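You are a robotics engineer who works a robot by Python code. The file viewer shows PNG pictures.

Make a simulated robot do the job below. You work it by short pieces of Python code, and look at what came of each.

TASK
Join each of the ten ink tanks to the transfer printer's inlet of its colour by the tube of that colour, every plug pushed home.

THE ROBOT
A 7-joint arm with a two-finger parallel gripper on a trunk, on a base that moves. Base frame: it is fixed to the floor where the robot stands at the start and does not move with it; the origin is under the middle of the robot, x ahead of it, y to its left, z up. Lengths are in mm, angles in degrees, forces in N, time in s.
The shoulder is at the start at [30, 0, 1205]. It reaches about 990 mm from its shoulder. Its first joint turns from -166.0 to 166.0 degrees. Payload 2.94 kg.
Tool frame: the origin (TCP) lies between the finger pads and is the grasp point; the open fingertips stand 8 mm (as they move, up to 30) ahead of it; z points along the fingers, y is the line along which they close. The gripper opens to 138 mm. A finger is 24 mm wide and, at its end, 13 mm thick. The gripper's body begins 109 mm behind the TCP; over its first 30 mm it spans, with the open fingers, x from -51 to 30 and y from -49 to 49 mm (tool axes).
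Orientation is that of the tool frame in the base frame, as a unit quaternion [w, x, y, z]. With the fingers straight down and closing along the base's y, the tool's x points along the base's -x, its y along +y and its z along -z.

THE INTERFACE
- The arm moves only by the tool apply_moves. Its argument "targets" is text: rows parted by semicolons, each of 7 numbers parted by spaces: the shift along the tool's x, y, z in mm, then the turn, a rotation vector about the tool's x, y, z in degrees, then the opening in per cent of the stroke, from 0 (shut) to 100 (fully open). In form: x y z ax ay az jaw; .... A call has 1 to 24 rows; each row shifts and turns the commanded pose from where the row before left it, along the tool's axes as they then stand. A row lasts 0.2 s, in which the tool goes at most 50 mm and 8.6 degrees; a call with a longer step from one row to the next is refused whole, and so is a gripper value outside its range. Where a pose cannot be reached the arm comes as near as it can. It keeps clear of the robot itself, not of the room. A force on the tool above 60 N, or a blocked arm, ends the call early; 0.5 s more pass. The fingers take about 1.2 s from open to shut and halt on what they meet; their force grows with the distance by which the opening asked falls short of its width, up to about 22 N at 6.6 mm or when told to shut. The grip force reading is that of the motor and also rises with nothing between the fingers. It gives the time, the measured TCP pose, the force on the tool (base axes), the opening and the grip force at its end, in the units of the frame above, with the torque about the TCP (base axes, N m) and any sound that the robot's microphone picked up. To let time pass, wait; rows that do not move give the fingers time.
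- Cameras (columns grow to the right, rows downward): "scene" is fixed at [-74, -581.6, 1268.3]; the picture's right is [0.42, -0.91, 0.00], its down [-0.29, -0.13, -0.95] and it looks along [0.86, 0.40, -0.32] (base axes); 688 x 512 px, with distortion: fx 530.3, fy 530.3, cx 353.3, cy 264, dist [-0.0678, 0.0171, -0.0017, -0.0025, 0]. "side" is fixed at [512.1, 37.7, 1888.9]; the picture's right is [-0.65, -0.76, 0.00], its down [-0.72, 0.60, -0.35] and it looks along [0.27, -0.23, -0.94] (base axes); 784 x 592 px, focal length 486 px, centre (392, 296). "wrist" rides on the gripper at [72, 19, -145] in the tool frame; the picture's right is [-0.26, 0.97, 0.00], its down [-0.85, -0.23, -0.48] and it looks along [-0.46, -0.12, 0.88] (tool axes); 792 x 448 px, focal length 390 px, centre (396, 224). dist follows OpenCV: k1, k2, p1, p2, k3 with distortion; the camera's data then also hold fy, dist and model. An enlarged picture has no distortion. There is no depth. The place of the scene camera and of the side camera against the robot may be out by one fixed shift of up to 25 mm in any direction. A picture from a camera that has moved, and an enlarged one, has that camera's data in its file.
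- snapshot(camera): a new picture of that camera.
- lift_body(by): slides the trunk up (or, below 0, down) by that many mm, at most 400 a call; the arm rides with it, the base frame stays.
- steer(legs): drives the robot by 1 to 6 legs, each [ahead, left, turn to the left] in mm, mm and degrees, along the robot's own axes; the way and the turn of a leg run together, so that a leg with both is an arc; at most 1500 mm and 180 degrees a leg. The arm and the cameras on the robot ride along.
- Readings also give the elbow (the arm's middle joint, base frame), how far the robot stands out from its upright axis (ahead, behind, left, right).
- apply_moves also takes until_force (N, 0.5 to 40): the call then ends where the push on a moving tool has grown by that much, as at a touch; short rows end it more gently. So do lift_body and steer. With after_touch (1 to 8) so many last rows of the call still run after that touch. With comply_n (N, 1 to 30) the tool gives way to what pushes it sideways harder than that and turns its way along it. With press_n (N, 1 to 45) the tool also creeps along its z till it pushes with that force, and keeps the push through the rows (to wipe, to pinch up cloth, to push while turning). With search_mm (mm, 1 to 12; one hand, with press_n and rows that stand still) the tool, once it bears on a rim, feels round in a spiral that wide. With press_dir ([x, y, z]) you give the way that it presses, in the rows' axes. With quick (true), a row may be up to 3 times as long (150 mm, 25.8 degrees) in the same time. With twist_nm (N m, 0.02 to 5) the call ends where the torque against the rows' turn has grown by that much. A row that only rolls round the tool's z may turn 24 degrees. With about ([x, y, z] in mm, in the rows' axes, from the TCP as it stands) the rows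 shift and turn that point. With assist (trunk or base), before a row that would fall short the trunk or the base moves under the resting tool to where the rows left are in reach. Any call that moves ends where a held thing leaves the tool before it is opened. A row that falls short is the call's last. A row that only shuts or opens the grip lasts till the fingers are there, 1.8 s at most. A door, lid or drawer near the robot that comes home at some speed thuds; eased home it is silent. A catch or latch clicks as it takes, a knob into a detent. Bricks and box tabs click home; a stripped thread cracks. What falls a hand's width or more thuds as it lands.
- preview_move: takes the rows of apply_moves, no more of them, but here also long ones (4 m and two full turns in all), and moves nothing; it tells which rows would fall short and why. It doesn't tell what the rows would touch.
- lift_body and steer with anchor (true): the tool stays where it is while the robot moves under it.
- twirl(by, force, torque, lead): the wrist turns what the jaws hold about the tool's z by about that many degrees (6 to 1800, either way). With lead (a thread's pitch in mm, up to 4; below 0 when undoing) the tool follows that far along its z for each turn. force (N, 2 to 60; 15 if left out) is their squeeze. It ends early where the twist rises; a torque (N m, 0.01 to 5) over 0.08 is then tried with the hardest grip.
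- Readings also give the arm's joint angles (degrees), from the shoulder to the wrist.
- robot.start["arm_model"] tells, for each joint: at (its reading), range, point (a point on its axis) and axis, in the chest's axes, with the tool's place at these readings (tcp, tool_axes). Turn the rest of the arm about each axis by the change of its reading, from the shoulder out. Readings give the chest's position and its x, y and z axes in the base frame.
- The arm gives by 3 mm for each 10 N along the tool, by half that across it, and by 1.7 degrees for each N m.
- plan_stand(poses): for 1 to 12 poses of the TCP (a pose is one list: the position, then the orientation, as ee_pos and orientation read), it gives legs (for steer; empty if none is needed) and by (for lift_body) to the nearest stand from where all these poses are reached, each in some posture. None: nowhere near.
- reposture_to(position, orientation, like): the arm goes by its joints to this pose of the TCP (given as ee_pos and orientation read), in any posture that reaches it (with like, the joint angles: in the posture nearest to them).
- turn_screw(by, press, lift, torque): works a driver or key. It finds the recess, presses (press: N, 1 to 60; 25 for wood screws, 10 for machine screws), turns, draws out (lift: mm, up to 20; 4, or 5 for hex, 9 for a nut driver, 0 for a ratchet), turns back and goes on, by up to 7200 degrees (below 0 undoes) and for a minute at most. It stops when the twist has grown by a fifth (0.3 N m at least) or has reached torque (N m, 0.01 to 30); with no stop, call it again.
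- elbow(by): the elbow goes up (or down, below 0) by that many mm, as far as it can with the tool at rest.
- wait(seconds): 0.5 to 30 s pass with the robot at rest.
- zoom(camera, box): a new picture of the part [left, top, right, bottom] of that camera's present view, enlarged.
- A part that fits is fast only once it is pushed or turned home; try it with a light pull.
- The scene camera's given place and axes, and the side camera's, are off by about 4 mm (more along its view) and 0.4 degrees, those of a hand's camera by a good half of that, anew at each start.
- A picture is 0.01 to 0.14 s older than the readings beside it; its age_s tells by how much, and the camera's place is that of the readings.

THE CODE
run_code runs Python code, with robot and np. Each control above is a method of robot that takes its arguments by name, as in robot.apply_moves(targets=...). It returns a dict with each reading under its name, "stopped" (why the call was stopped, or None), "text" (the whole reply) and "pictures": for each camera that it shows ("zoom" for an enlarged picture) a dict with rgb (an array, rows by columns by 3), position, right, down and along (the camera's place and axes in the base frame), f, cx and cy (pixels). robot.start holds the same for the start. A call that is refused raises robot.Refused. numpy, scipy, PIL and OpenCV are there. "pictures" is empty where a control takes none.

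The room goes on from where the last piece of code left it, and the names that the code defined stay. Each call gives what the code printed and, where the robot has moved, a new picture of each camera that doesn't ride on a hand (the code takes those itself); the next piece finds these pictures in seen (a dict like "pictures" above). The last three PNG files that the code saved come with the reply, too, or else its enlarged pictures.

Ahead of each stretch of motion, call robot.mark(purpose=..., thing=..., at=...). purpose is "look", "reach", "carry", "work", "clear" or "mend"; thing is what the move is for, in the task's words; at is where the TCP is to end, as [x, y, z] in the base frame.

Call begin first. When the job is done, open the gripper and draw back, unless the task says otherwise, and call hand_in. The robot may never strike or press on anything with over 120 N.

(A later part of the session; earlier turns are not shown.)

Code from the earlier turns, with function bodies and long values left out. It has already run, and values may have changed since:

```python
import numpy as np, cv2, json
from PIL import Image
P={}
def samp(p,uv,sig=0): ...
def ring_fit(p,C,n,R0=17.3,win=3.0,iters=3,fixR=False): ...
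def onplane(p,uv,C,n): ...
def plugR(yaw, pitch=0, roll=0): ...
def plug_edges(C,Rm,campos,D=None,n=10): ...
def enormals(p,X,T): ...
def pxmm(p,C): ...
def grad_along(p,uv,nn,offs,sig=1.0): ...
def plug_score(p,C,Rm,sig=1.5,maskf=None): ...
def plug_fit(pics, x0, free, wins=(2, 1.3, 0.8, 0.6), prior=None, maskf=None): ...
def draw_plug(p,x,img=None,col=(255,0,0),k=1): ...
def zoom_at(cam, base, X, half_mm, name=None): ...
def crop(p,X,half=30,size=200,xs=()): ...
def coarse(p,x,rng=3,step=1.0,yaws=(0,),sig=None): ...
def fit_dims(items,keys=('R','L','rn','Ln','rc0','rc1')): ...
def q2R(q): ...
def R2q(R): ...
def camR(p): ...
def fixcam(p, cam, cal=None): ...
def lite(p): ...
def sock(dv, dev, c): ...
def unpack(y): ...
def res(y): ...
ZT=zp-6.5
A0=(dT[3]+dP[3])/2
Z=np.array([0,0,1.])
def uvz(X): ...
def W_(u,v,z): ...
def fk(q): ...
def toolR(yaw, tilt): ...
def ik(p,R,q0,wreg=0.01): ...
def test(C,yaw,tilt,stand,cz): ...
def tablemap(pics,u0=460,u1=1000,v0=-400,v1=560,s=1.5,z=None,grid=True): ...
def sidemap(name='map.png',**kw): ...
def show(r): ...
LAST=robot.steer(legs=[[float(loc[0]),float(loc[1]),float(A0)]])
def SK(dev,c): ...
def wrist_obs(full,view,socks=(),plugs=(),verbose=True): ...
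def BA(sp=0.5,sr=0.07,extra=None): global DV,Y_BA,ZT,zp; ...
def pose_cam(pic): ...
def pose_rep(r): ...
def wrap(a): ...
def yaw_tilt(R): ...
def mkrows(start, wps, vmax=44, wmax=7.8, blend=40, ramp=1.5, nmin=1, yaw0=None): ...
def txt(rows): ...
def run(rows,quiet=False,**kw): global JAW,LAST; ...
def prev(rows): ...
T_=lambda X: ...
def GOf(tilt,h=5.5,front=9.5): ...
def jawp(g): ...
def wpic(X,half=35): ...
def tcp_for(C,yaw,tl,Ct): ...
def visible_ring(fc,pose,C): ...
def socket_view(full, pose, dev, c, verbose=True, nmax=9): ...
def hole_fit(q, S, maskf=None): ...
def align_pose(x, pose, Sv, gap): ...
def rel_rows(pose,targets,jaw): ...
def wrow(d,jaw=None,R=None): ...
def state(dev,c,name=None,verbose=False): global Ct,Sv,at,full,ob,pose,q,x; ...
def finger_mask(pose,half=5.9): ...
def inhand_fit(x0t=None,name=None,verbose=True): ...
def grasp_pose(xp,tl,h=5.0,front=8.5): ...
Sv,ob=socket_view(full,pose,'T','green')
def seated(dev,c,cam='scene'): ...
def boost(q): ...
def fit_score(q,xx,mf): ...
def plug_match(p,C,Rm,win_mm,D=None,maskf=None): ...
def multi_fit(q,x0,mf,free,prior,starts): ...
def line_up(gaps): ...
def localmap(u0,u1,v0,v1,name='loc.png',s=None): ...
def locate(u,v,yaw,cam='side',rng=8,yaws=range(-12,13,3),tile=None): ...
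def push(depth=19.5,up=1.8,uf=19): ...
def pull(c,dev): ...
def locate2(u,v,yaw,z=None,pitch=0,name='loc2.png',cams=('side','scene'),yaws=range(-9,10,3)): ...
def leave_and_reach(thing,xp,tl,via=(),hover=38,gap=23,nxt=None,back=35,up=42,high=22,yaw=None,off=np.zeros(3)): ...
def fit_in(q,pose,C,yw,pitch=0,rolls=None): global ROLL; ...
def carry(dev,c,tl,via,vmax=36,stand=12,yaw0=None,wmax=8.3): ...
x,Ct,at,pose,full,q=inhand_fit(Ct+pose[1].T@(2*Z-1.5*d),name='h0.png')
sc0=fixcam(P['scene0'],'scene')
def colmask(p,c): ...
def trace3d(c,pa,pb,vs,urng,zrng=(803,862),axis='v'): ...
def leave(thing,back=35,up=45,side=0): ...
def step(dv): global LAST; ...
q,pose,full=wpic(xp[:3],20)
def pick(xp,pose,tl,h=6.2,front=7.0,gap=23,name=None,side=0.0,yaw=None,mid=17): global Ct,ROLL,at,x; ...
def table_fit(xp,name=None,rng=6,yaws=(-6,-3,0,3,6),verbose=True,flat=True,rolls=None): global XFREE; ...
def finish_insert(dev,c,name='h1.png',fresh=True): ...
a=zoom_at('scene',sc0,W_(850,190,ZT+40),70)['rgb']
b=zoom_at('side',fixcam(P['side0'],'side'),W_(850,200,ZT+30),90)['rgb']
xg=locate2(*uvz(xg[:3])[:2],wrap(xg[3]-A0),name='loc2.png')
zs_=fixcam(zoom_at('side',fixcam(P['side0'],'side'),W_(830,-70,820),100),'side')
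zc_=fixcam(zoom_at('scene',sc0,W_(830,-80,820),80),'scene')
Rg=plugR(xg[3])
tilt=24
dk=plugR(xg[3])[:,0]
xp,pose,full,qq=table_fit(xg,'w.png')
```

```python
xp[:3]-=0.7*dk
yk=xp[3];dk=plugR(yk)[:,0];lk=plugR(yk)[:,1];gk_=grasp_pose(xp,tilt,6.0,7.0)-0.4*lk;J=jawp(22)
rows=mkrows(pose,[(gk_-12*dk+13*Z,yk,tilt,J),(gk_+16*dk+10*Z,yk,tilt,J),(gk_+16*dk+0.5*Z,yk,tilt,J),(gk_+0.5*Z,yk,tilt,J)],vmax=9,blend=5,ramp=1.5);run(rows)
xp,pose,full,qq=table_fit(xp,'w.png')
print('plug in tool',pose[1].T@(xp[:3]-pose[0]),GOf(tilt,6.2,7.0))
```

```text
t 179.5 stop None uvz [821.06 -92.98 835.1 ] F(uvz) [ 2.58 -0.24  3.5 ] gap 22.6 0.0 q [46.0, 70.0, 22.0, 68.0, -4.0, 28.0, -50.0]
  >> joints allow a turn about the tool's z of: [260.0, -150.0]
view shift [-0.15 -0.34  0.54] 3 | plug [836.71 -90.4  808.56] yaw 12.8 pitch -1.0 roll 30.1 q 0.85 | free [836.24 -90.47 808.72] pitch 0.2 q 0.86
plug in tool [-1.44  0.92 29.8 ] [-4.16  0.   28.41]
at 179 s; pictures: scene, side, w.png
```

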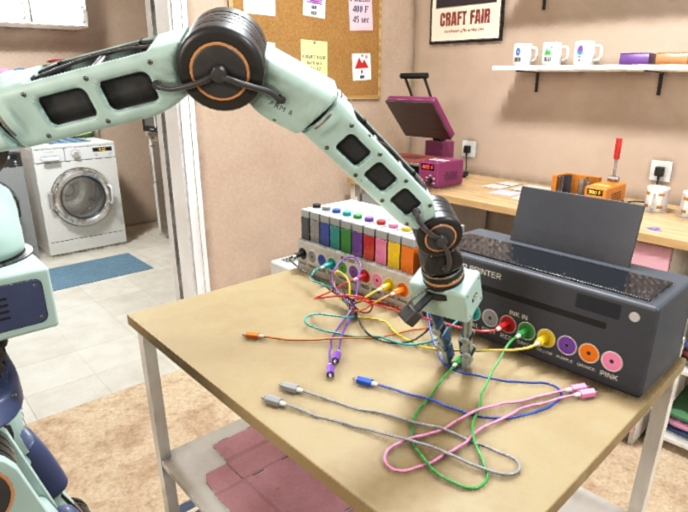

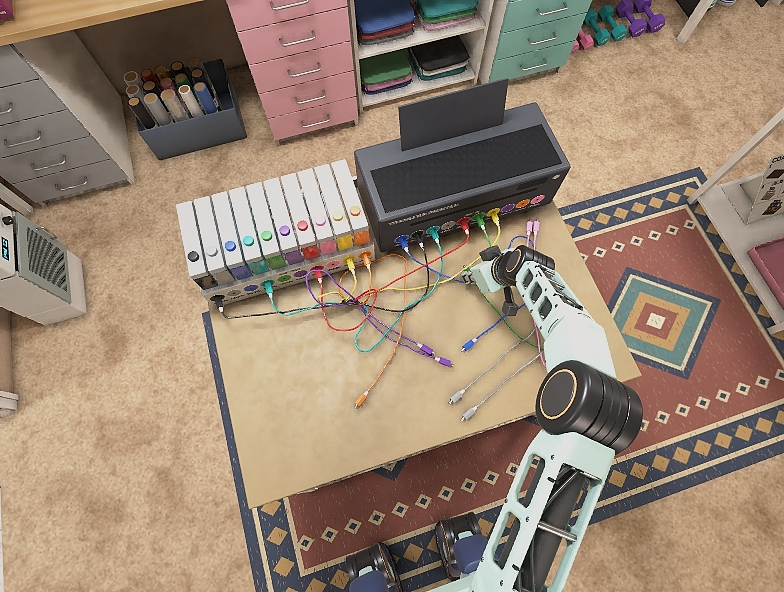

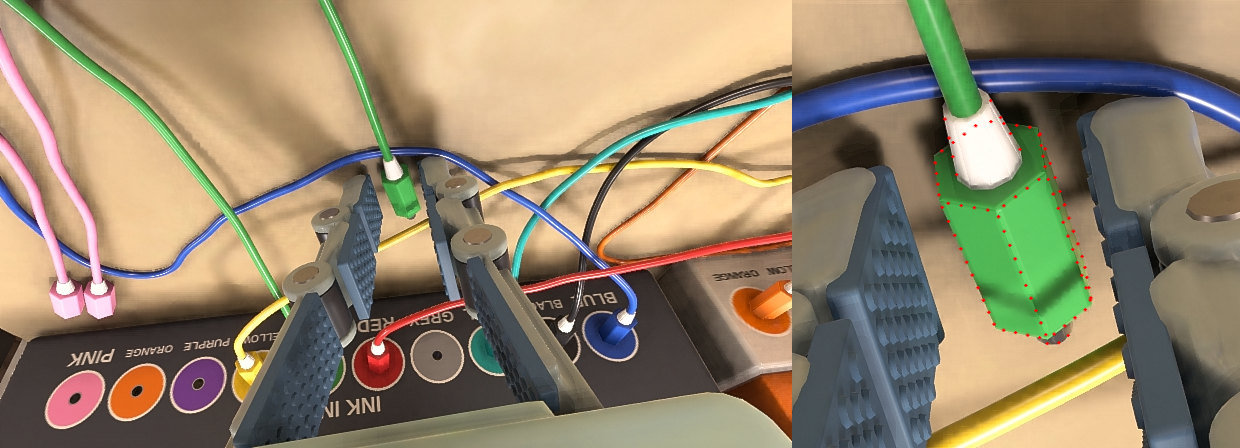

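```python
run([np.zeros(7)]);ROLL=30.
x,Ct,at,pose,full,q=inhand_fit(np.array([-1.6,0.5,29.]),name='h0.png')
t=np.radians(tilt);print('  h',round((12-Ct[0])*np.sin(t)+(28-Ct[2])*np.cos(t),1),'front',round((12+Ct[0])*np.cos(t)+(28-Ct[2])*np.sin(t),1))
```

```text
t 180.1 stop None uvz [820.67 -93.36 833.6 ] F(uvz) [2.05 2.13 4.3 ] gap 15.3 22.0 q [46.0, 70.0, 22.0, 68.0, -4.0, 28.0, -50.0]
  >> mean force: [2.68, 1.65, 3.66] | joints allow a turn about the tool's z of: [260.0, -150.0]
in hand [-2.07  0.78 29.3 ] yaw 1.36 pitch 0.69 roll 30.5 q 0.85
  h 4.5 front 8.5
at 180 s; pictures: scene, side, h0.png
```

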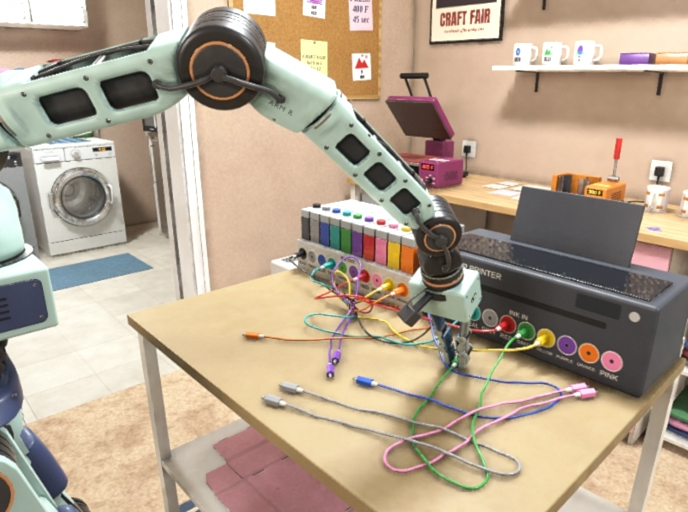

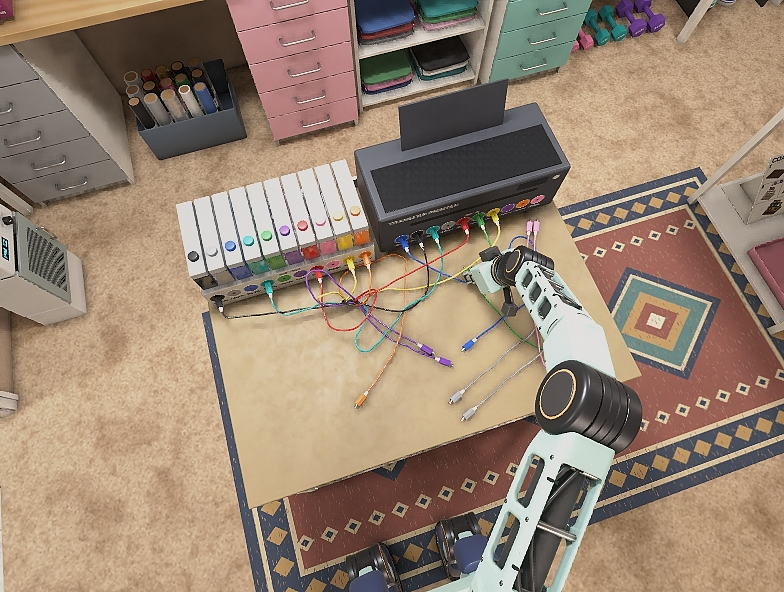

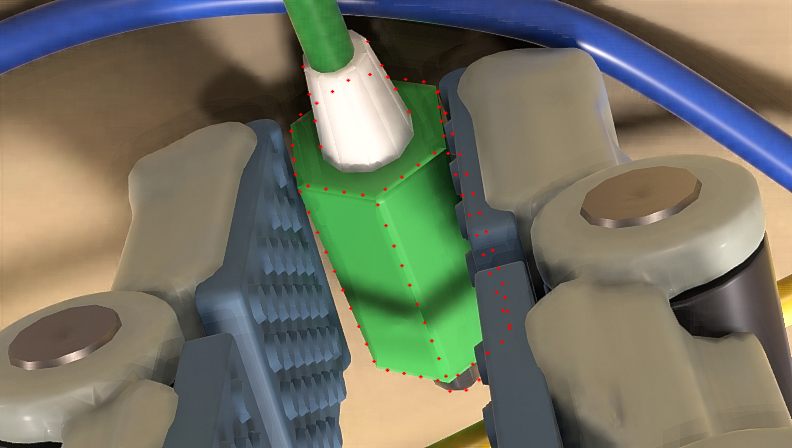

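```python
c=uvz(x[:3]);d_=uvz(plugR(x[3])[:,0]);b=c-32*d_
if carry('T','green',tilt-x[4],[(*(c-4*d_)[:2],818,13),(b[0],b[1],822,13),(b[0]-8,b[1]+20,880,22),(775,120,905,45),(800,320,905,30),(880,335,872,3)],vmax=32):
    e=state('T','green','h1.png');Image.fromarray(full['rgb']).save('w.png')
    MP=sidemap(s=1.3)
```

```text
t 184.8 stop None uvz [889.57 332.38 872.3 ] F(uvz) [ 0.45 -0.03 -0.2 ] gap 15.3 22.2 q [-17.0, 61.0, -10.0, 77.0, 9.0, 20.0, 6.0]
  >> joints allow a turn about the tool's z of: [200.0, -230.0]
in hand [-1.73  0.94 28.37] yaw 1.42 pitch -1.22 roll 30.6 q 0.85
  tip-socket [-12.74   1.1   -4.56] centre-socket [-35.22   0.43  -4.08] yaw 1.7 pitch -1.2 tilt 23.1 nrings 6
at 185 s; pictures: scene, side, h1.png, w.png, map.png
```

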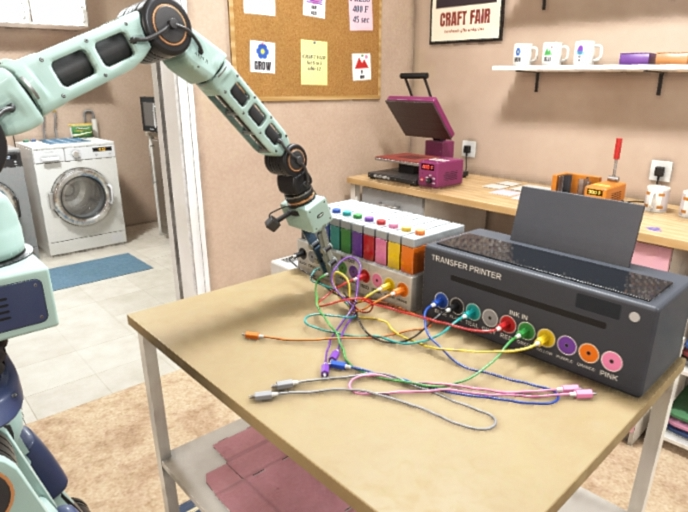

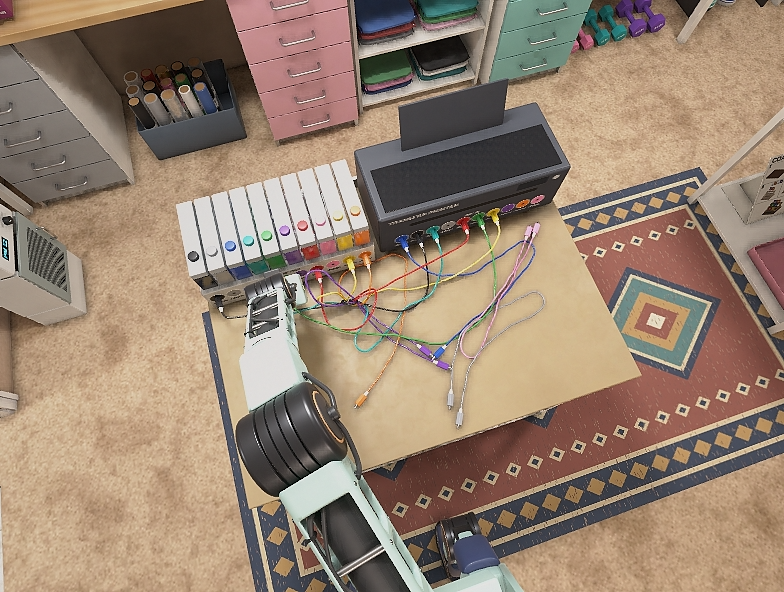

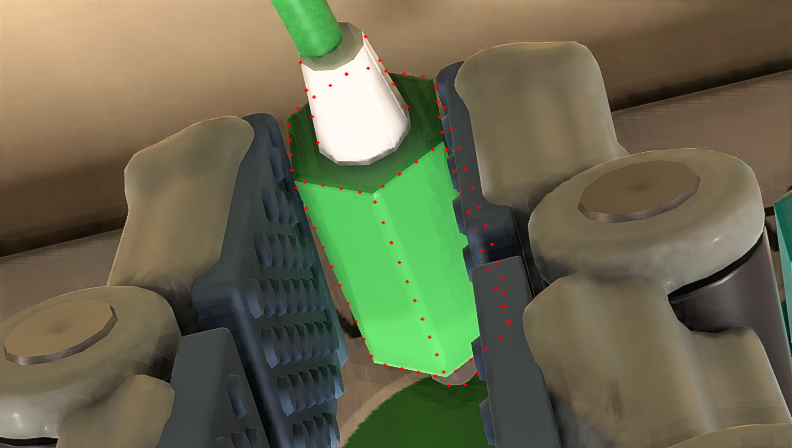

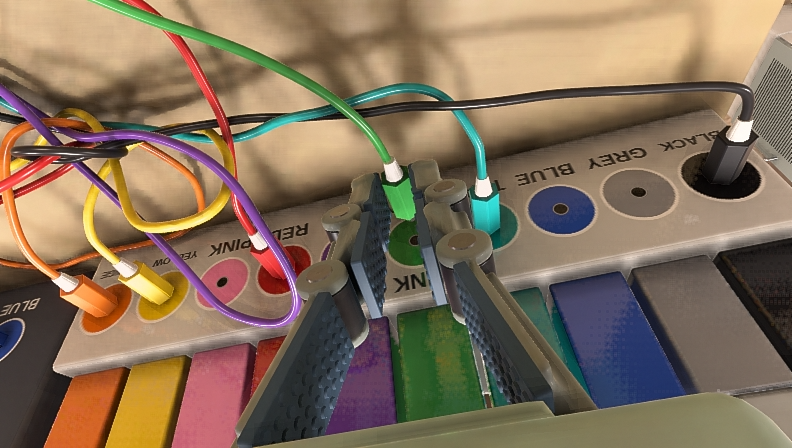

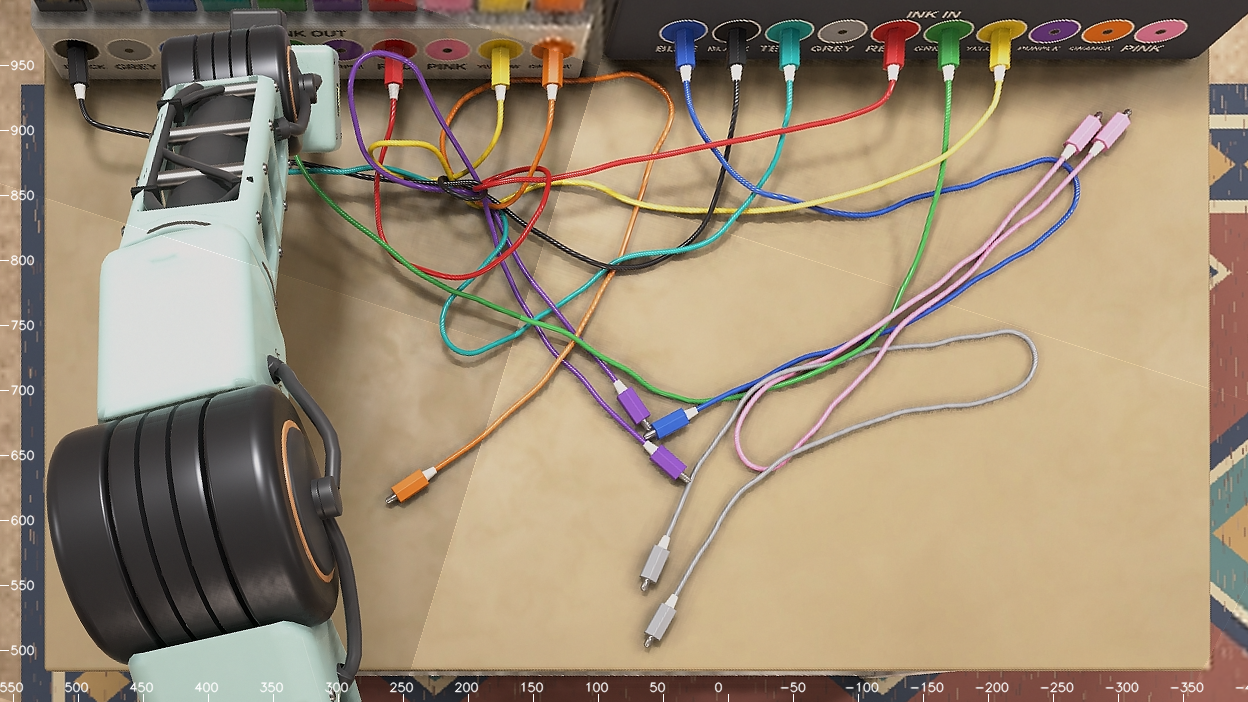

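```python
print(finish_insert('T','green',fresh=False))
localmap(500,800,-160,160)
a=zoom_at('scene',sc0,W_(660,10,ZT+5),90)['rgb'];Image.fromarray(a).save('s.png')
```

```text
in hand [-1.75  0.91 28.42] yaw 1.35 pitch -0.29 roll 30.6 q 0.85
  tip-socket [-0.9  -0.93 -1.44] centre-socket [-23.4   -0.82  -1.32] yaw -0.3 pitch -0.3 tilt 24.1 nrings 6
t 187.9 stop None uvz [911.1  331.79 876.7 ] F(uvz) [-17.74   1.39   1.  ] gap 15.3 22.3 q [-17.0, 64.0, -11.0, 70.0, 9.0, 25.0, 8.0]
  >> joints allow a turn about the tool's z of: [200.0, -220.0] | heard: snap
in hand [-1.97  0.88 28.67] yaw 1.57 pitch -0.18 roll 29.7 q 0.82
  tip-socket [8.83 0.03 0.72] centre-socket [-13.67   0.02   0.79] yaw 0.0 pitch -0.2 tilt 22.9 nrings 6
t 189.0 stop None uvz [910.07 332.99 877.8 ] F(uvz) [ 4.09  0.05 -2.9 ] gap 15.3 22.0 q [-17.0, 62.0, -11.0, 73.0, 9.0, 21.0, 8.0]
  >> mean force: [3.84, -1.07, -2.77] | joints allow a turn about the tool's z of: [200.0, -230.0]
pull holds 4.1
True
at 189 s; pictures: scene, side, loc.png, s.png
```

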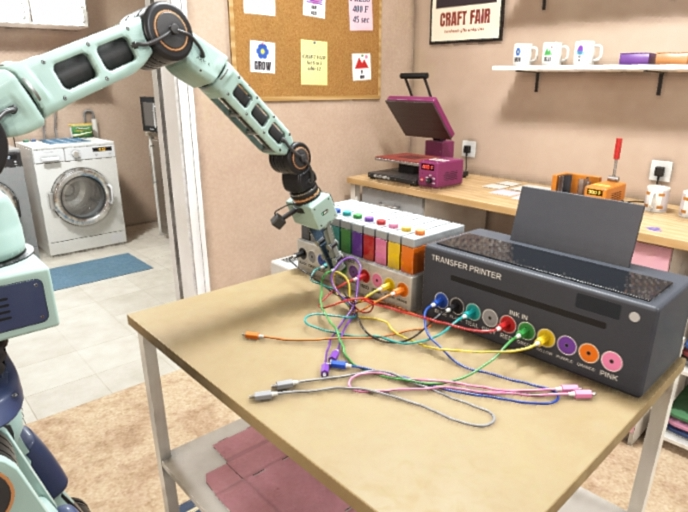

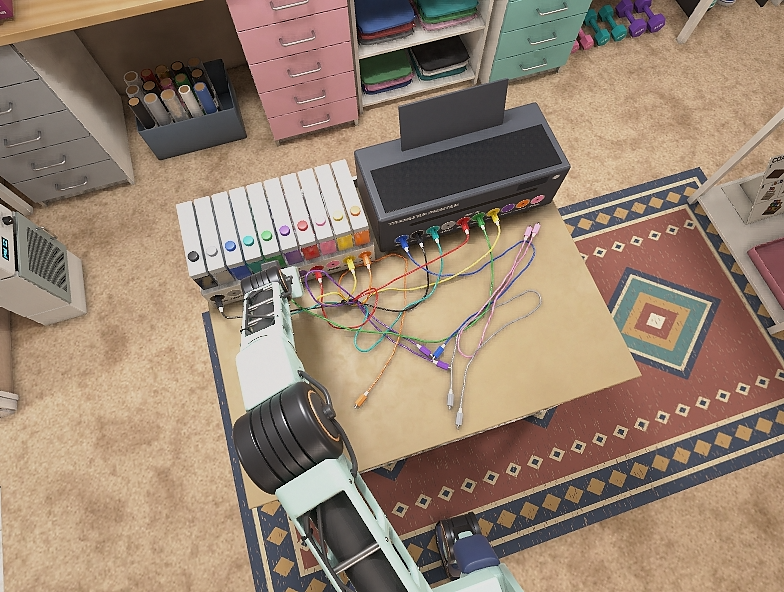

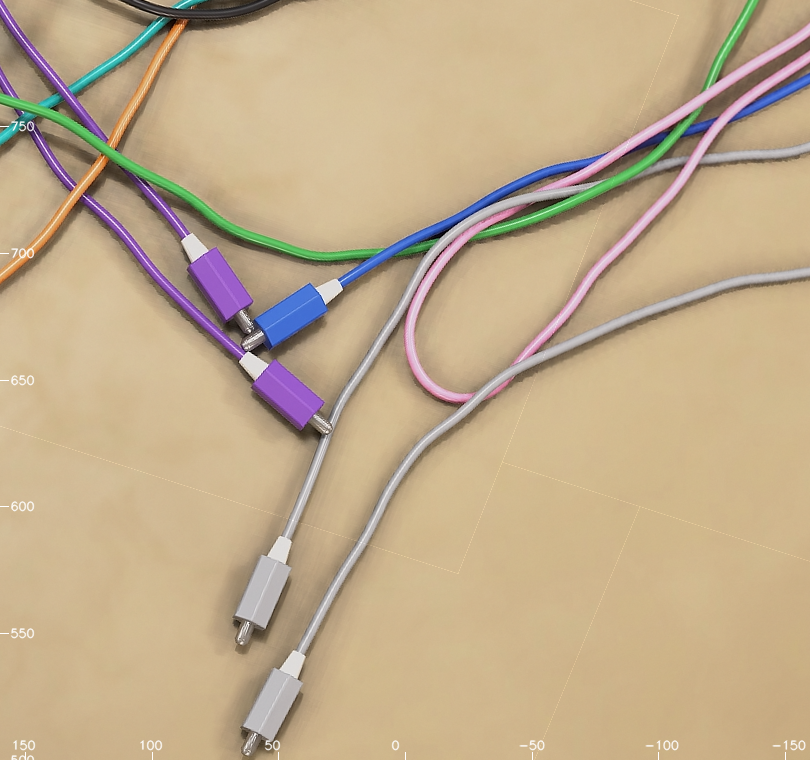

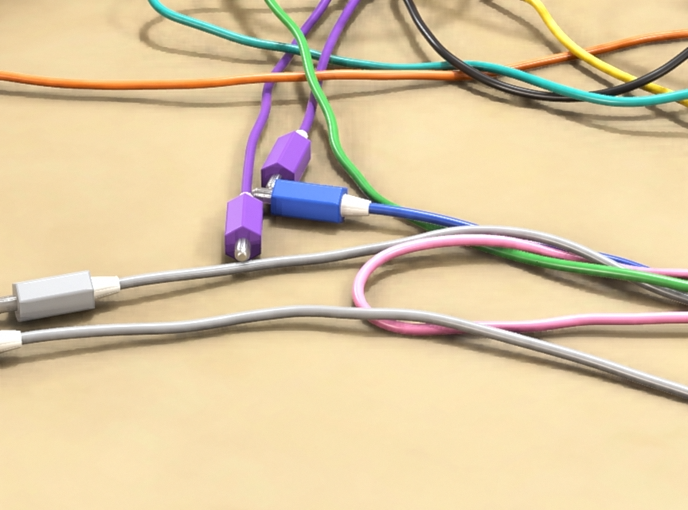

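```python
xp=locate2(522,53,157,cams=('side',),name=None);tilt=28
g=grasp_pose(xp,tilt)
rows=mkrows(pose_rep(LAST),[(W_(850,330,925),A0,24,17),(W_(700,200,940),A0-90,26,17),(g+60*Z,A0-203,tilt,17),(g,A0-203,tilt,17)],vmax=80,wmax=14);print(len(rows),prev(rows))
```

```text
located [521.39  53.34 808.02] yaw 151.7 pitch 0.0 roll 29 q 0.67
17 every row is in reach
at 189 s; pictures: scene, side, 877_zoom.png
```

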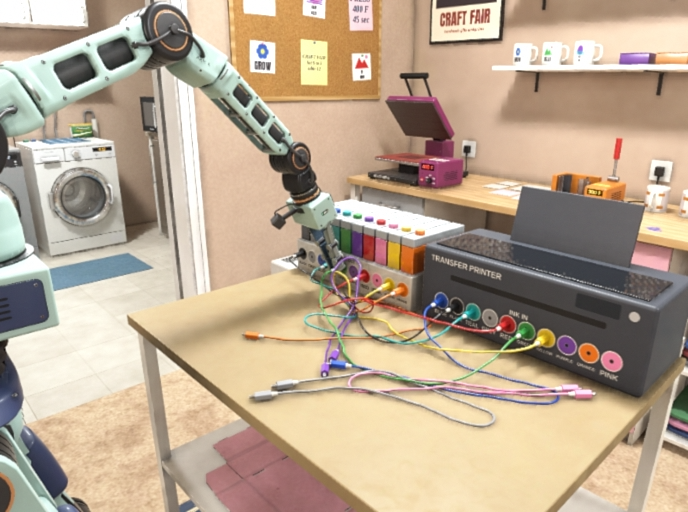

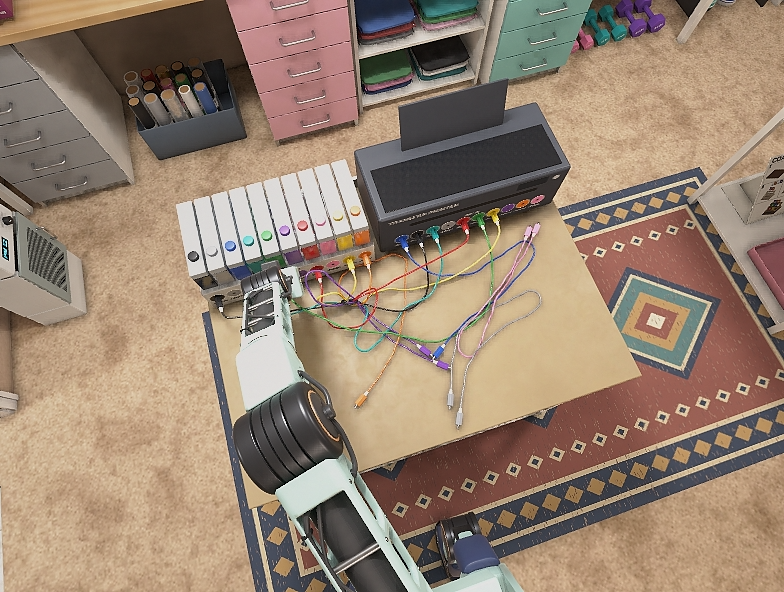

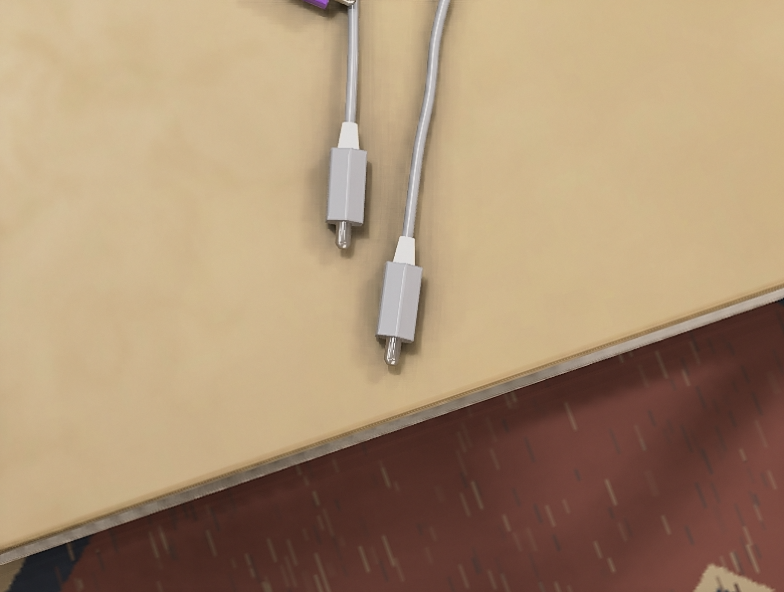

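```python
r=leave_and_reach('green tube plug',xp,tilt,via=[(W_(720,270,950),A0-65,26,jawp(22))],nxt='grey tube plug',yaw=-208,gap=21,back=22,up=55)
if r is not None:
    xp,pose,full,qq=table_fit(xp,'w.png');print(LAST['elbow'])
```

```text
t 196.8 stop None uvz [531.24  43.27 869.8 ] F(uvz) [-0.05 -0.13 -0.7 ] gap 20.7 0.0 q [-12.0, 74.0, -59.0, 98.0, 54.0, 78.0, 138.0]
  >> joints allow a turn about the tool's z of: [40.0, -360.0]
view shift [0. 0. 0.] 0 | plug [522.13  52.47 808.02] yaw 152.1 pitch 1.3 roll 30.2 q 0.81 | free [522.62  52.13 808.6 ] pitch 1.0 q 0.8
[611.6, 40.7, 1286.0]
at 197 s; pictures: scene, side, w.png
```

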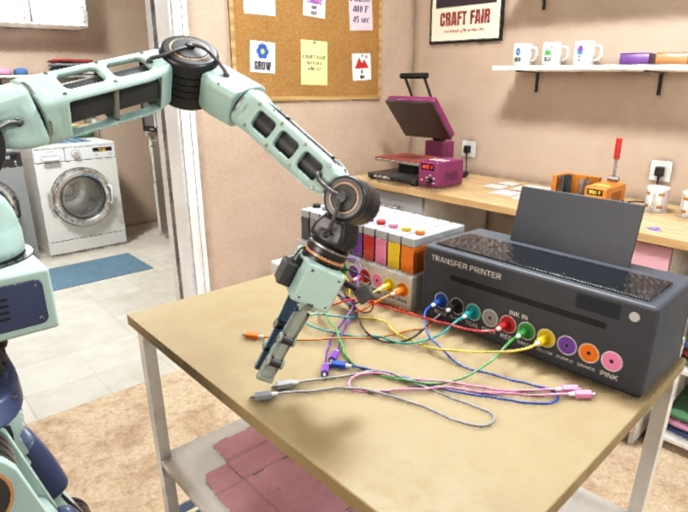

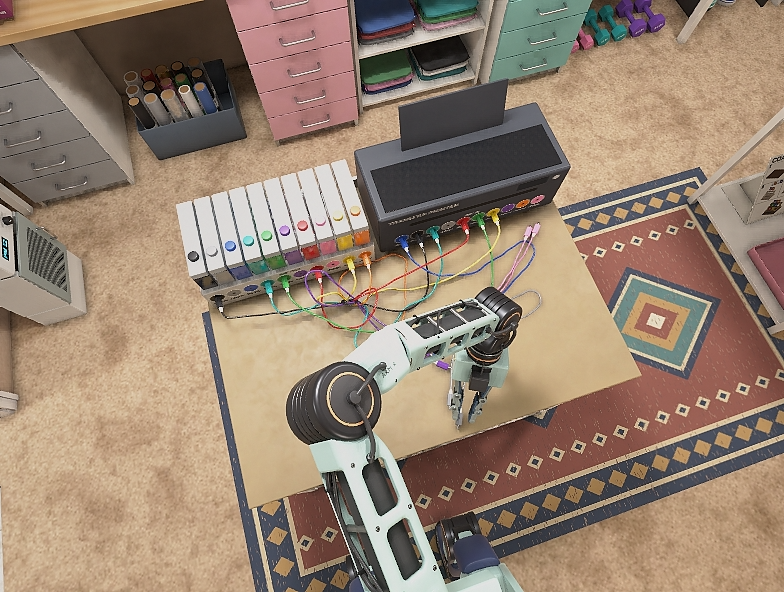

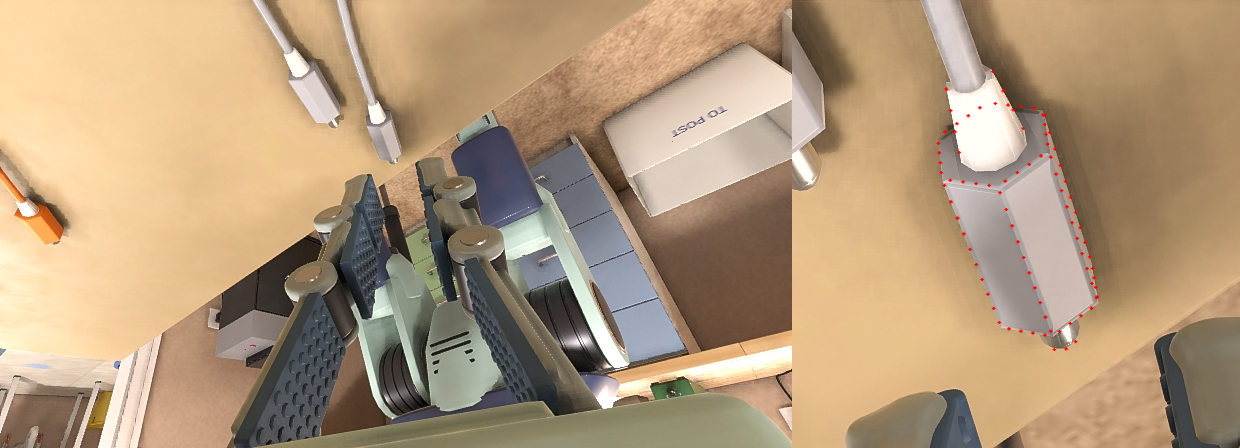

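```python
ok=pick(xp,pose,tilt,front=7.8,gap=21,side=0.7,name='h0.png')
if ok and carry('P','grey',tilt-x[4],[(524,50,842,-206),(555,-45,875,-160),(670,-120,890,-85),(800,-95,897,-20),(908,-73,880,0)],yaw0=A0-208,stand=10,wmax=8.45):
    e=state('P','grey');Image.fromarray(full['rgb']).save('w.png')
    print(finish_insert('P','grey',fresh=False))
    MP=sidemap(s=1.3)
```

```text
down F [-0.01 -0.76  1.3 ]
t 198.9 stop None uvz [537.04  45.2  831.6 ] F(uvz) [ 0.34 -0.29  0.8 ] gap 15.2 22.2 q [-11.0, 78.0, -56.0, 96.0, 57.0, 75.0, 139.0]
  >> mean force: [0.26, 0.09, 0.47] | joints allow a turn about the tool's z of: [40.0, -360.0]
in hand [-4.28  0.37 29.98] yaw 0.54 pitch 1.8 roll 30.0 q 0.84
  h 5.9 front 5.9
t 205.5 stop None uvz [903.93 -77.68 875.5 ] F(uvz) [-0.26  0.11  0.2 ] gap 15.2 21.8 q [33.0, 71.0, 13.0, 55.0, 2.0, 31.0, -33.0]
  >> joints allow a turn about the tool's z of: [230.0, -170.0]
in hand [-4.46  0.16 30.74] yaw -0.51 pitch 0.25 roll 30.4 q 0.83
  tip-socket [-7.46 -2.63 -0.31] centre-socket [-29.96  -2.42  -0.41] yaw -0.5 pitch 0.2 tilt 26.5 nrings 6
in hand [-4.28  0.21 30.23] yaw -0.47 pitch -0.02 roll 30.5 q 0.82
  tip-socket [-2.81  0.93 -0.28] centre-socket [-25.31   0.91  -0.27] yaw 0.1 pitch -0.0 tilt 26.0 nrings 6
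t 208.8 stop None uvz [921.35 -75.1  876.3 ] F(uvz) [-15.58   2.17   0.6 ] gap 15.2 22.2 q [31.0, 76.0, 12.0, 43.0, 2.0, 39.0, -32.0]
  >> joints allow a turn about the tool's z of: [220.0, -160.0] | heard: snap
in hand [-4.14  0.24 29.79] yaw -0.24 pitch 0.76 roll 30.8 q 0.86
  tip-socket [10.4   0.07 -0.23] centre-socket [-12.1   -0.01  -0.53] yaw 0.2 pitch 0.8 tilt 25.0 nrings 6
t 209.8 stop None uvz [921.46 -74.84 877.2 ] F(uvz) [ 6.51 -1.66 -3.7 ] gap 15.2 21.6 q [32.0, 74.0, 12.0, 48.0, 2.0, 35.0, -32.0]
  >> mean force: [4.31, -3.53, -3.44] | joints allow a turn about the tool's z of: [230.0, -160.0]
pull holds 6.5
True
at 210 s; pictures: scene, side, h0.png, w.png, map.png
```

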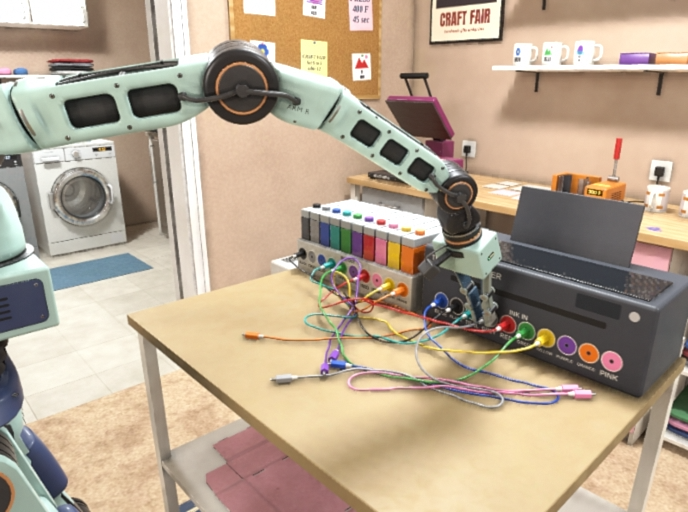

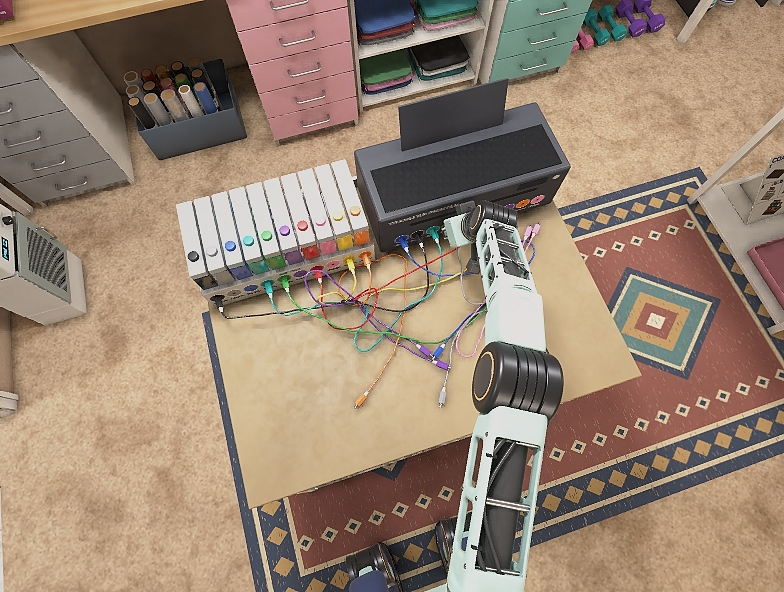

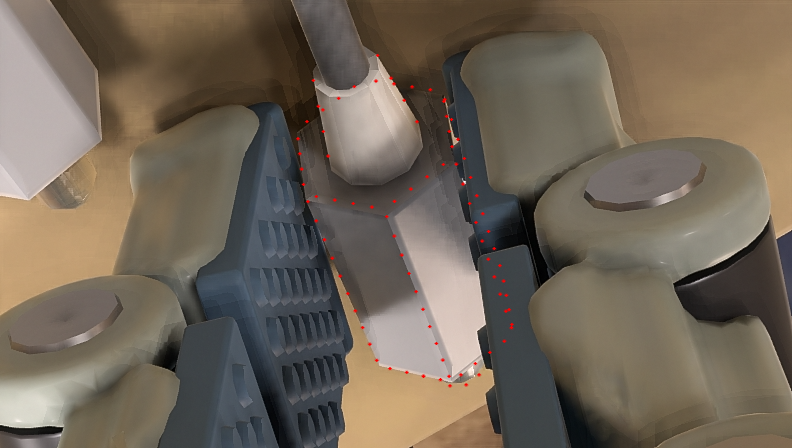

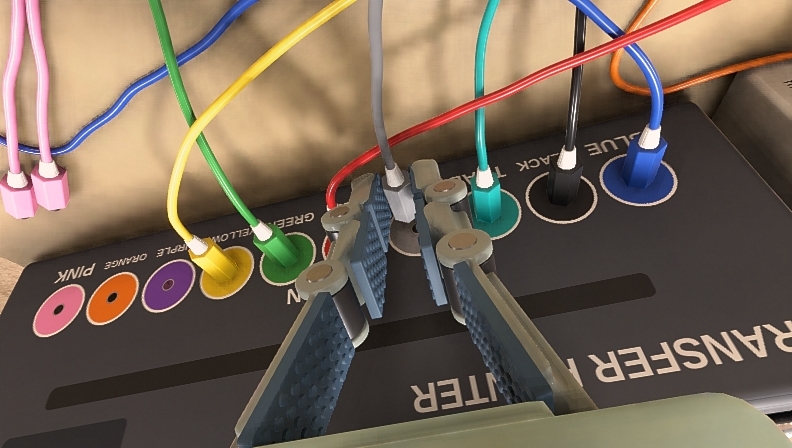

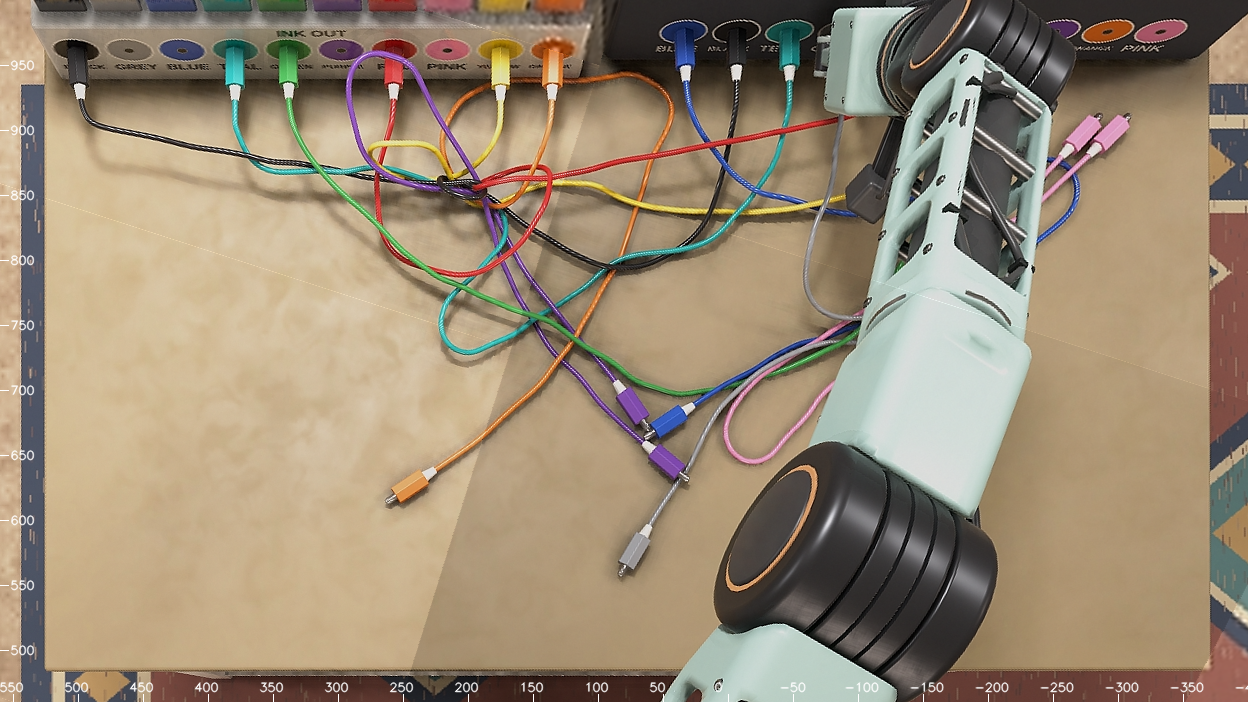

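```python
xp=locate2(675,46,125,cams=('side',),name=None);tilt=21
r=leave_and_reach('grey tube plug',xp,tilt,via=[(W_(790,-30,925),A0+55,24,jawp(22))],nxt='blue tube plug',gap=21,back=16,up=50)
if r is not None:
    xp,pose,full,qq=table_fit(xp,'w.png')
```

```text
located [674.52  46.52 808.02] yaw 124.0 pitch 0.0 roll 29 q 0.75
t 215.3 stop None uvz [679.85  34.13 873.5 ] F(uvz) [-0.39 -0.37  0.4 ] gap 20.9 0.2 q [48.0, 68.0, 38.0, 74.0, -26.0, 67.0, -134.0]
  >> joints allow a turn about the tool's z of: [350.0, -50.0]
view shift [0. 0. 0.] 0 | plug [674.22  45.19 808.02] yaw 123.2 pitch -1.0 roll 25.4 q 0.58 | free [675.41  42.56 811.66] pitch -2.8 q 0.73
at 215 s; pictures: scene, side, w.png
```

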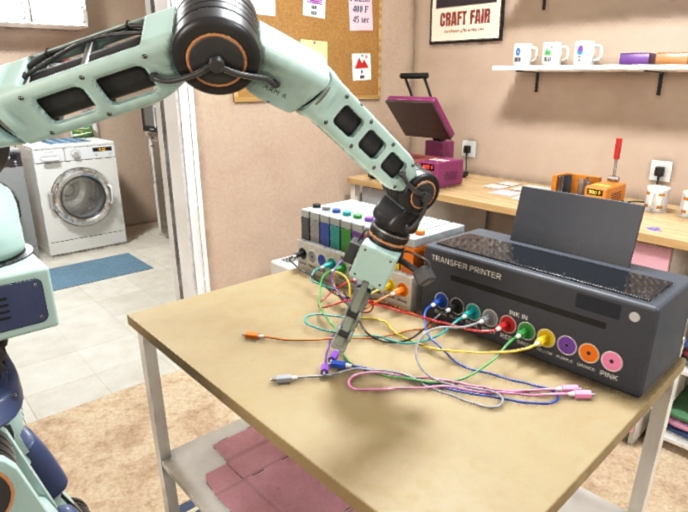

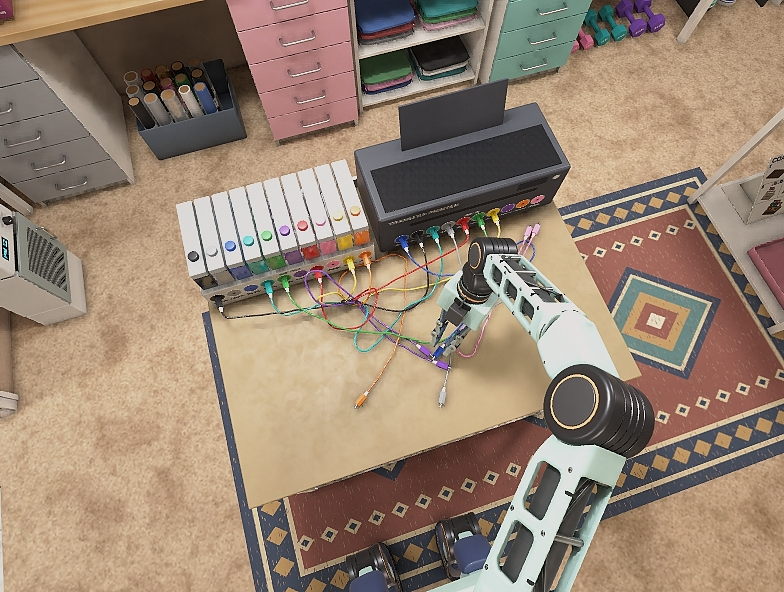

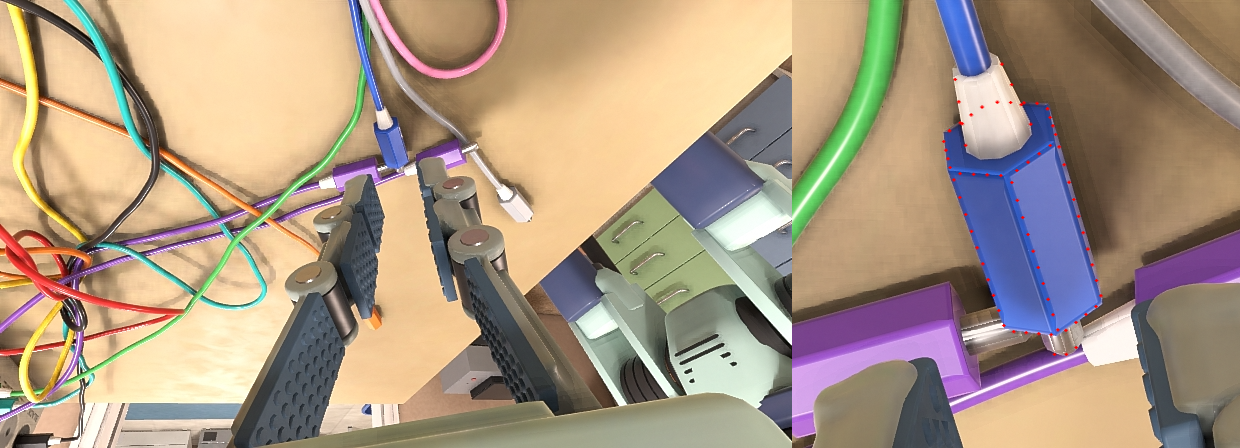

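```python
xb=locate2(674.5,46.5,124,name='loc2.png',yaws=(-3,0,3))
q,pose,full=wpic(xb[:3],28);fc=fixcam(full,'wrist');Rg=plugR(xp[3])
for n,uv,hz in[('green',(359,95),2),('green',(350,125),2),('green',(338,143),2),('grey',(410,97),5),('grey',(440,120),3),('U0 top edge',(373,159),11),('U1 top edge',(418,155),11)]:
    X=onplane(fc,uv,[0,0,801.5+hz],Z);print(n,(Rg.T@(X-xp[:3]))[:2])
x0=xp.copy();x0[2]=xb[2];x0[4:]=xb[4:]
xx,qq=multi_fit(q,x0,finger_mask(pose,10.5),[0,1,3,4,5],[3,3,1,3,2,4],[np.r_[a*Rg[:,0],0,0,0] for a in(-2,-1,0,1)]);print(uvz(xx[:3]),xx[3:]-[A0,0,0],qq)
```

```text
located [674.48  46.45 808.09] yaw 123.9 pitch -0.8 roll 31 q 0.68
green [-30.96  -8.96]
green [-15.28 -18.94]
green [ -5.95 -29.08]
grey [-24.24  15.77]
grey [-4.55 28.7 ]
U0 top edge [  3.8  -12.06]
U1 top edge [ 8.85 12.75]
[674.2   45.08 808.09] [123.72  -0.55  31.5 ] 0.7589999401323532
at 215 s; pictures: loc2.png
```

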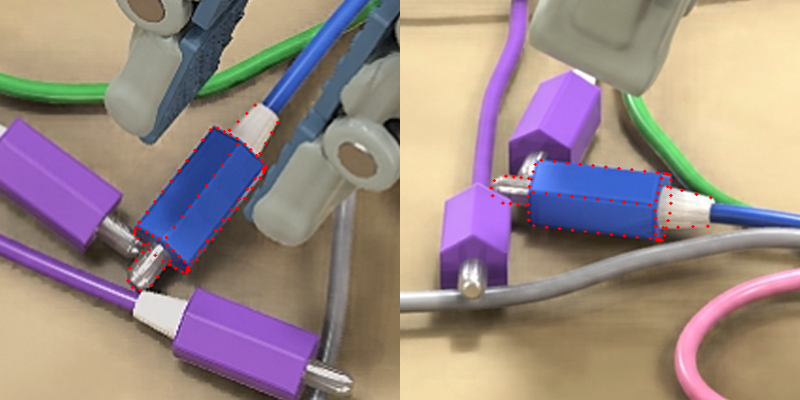

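```python
xp=xx;tilt=30;yk=yaw_tilt(pose[1])[0]+wrap(xp[3]-yaw_tilt(pose[1])[0]);lk=plugR(yk)[:,1]
gk_=grasp_pose(xp,tilt,6.2,9.0)-0.4*lk
run(mkrows(pose,[(gk_+15*Z,yk,tilt,jawp(19))],vmax=14,ramp=1.5,yaw0=yk),quiet=True)
xp,pose,full,qq=table_fit(xp,yaws=(0,),rng=3)
if qq>0.65:
    ok=pick(xp,pose,tilt,front=9.0,gap=19,mid=0,name='h0.png');print(ok)
```

```text
view shift [0. 0. 0.] 0 | plug [674.21  45.98 808.02] yaw 123.7 pitch -0.9 roll 32.3 q 0.74 | free [674.99  44.4  809.5 ] pitch -1.8 q 0.8
down F [-0.67  0.05  3.6 ]
t 218.9 stop None uvz [683.1   34.38 833.2 ] F(uvz) [0.29 1.41 4.8 ] gap 15.4 21.9 q [46.0, 79.0, 38.0, 59.0, -24.0, 77.0, -140.0]
  >> mean force: [0.59, 0.1, 4.84] | joints allow a turn about the tool's z of: [350.0, -40.0]
in hand [ 0.62  1.07 28.4 ] yaw 2.32 pitch 0.27 roll 32.8 q 0.81
  h 5.3 front 10.7
True
at 219 s; pictures: scene, side, h0.png
```

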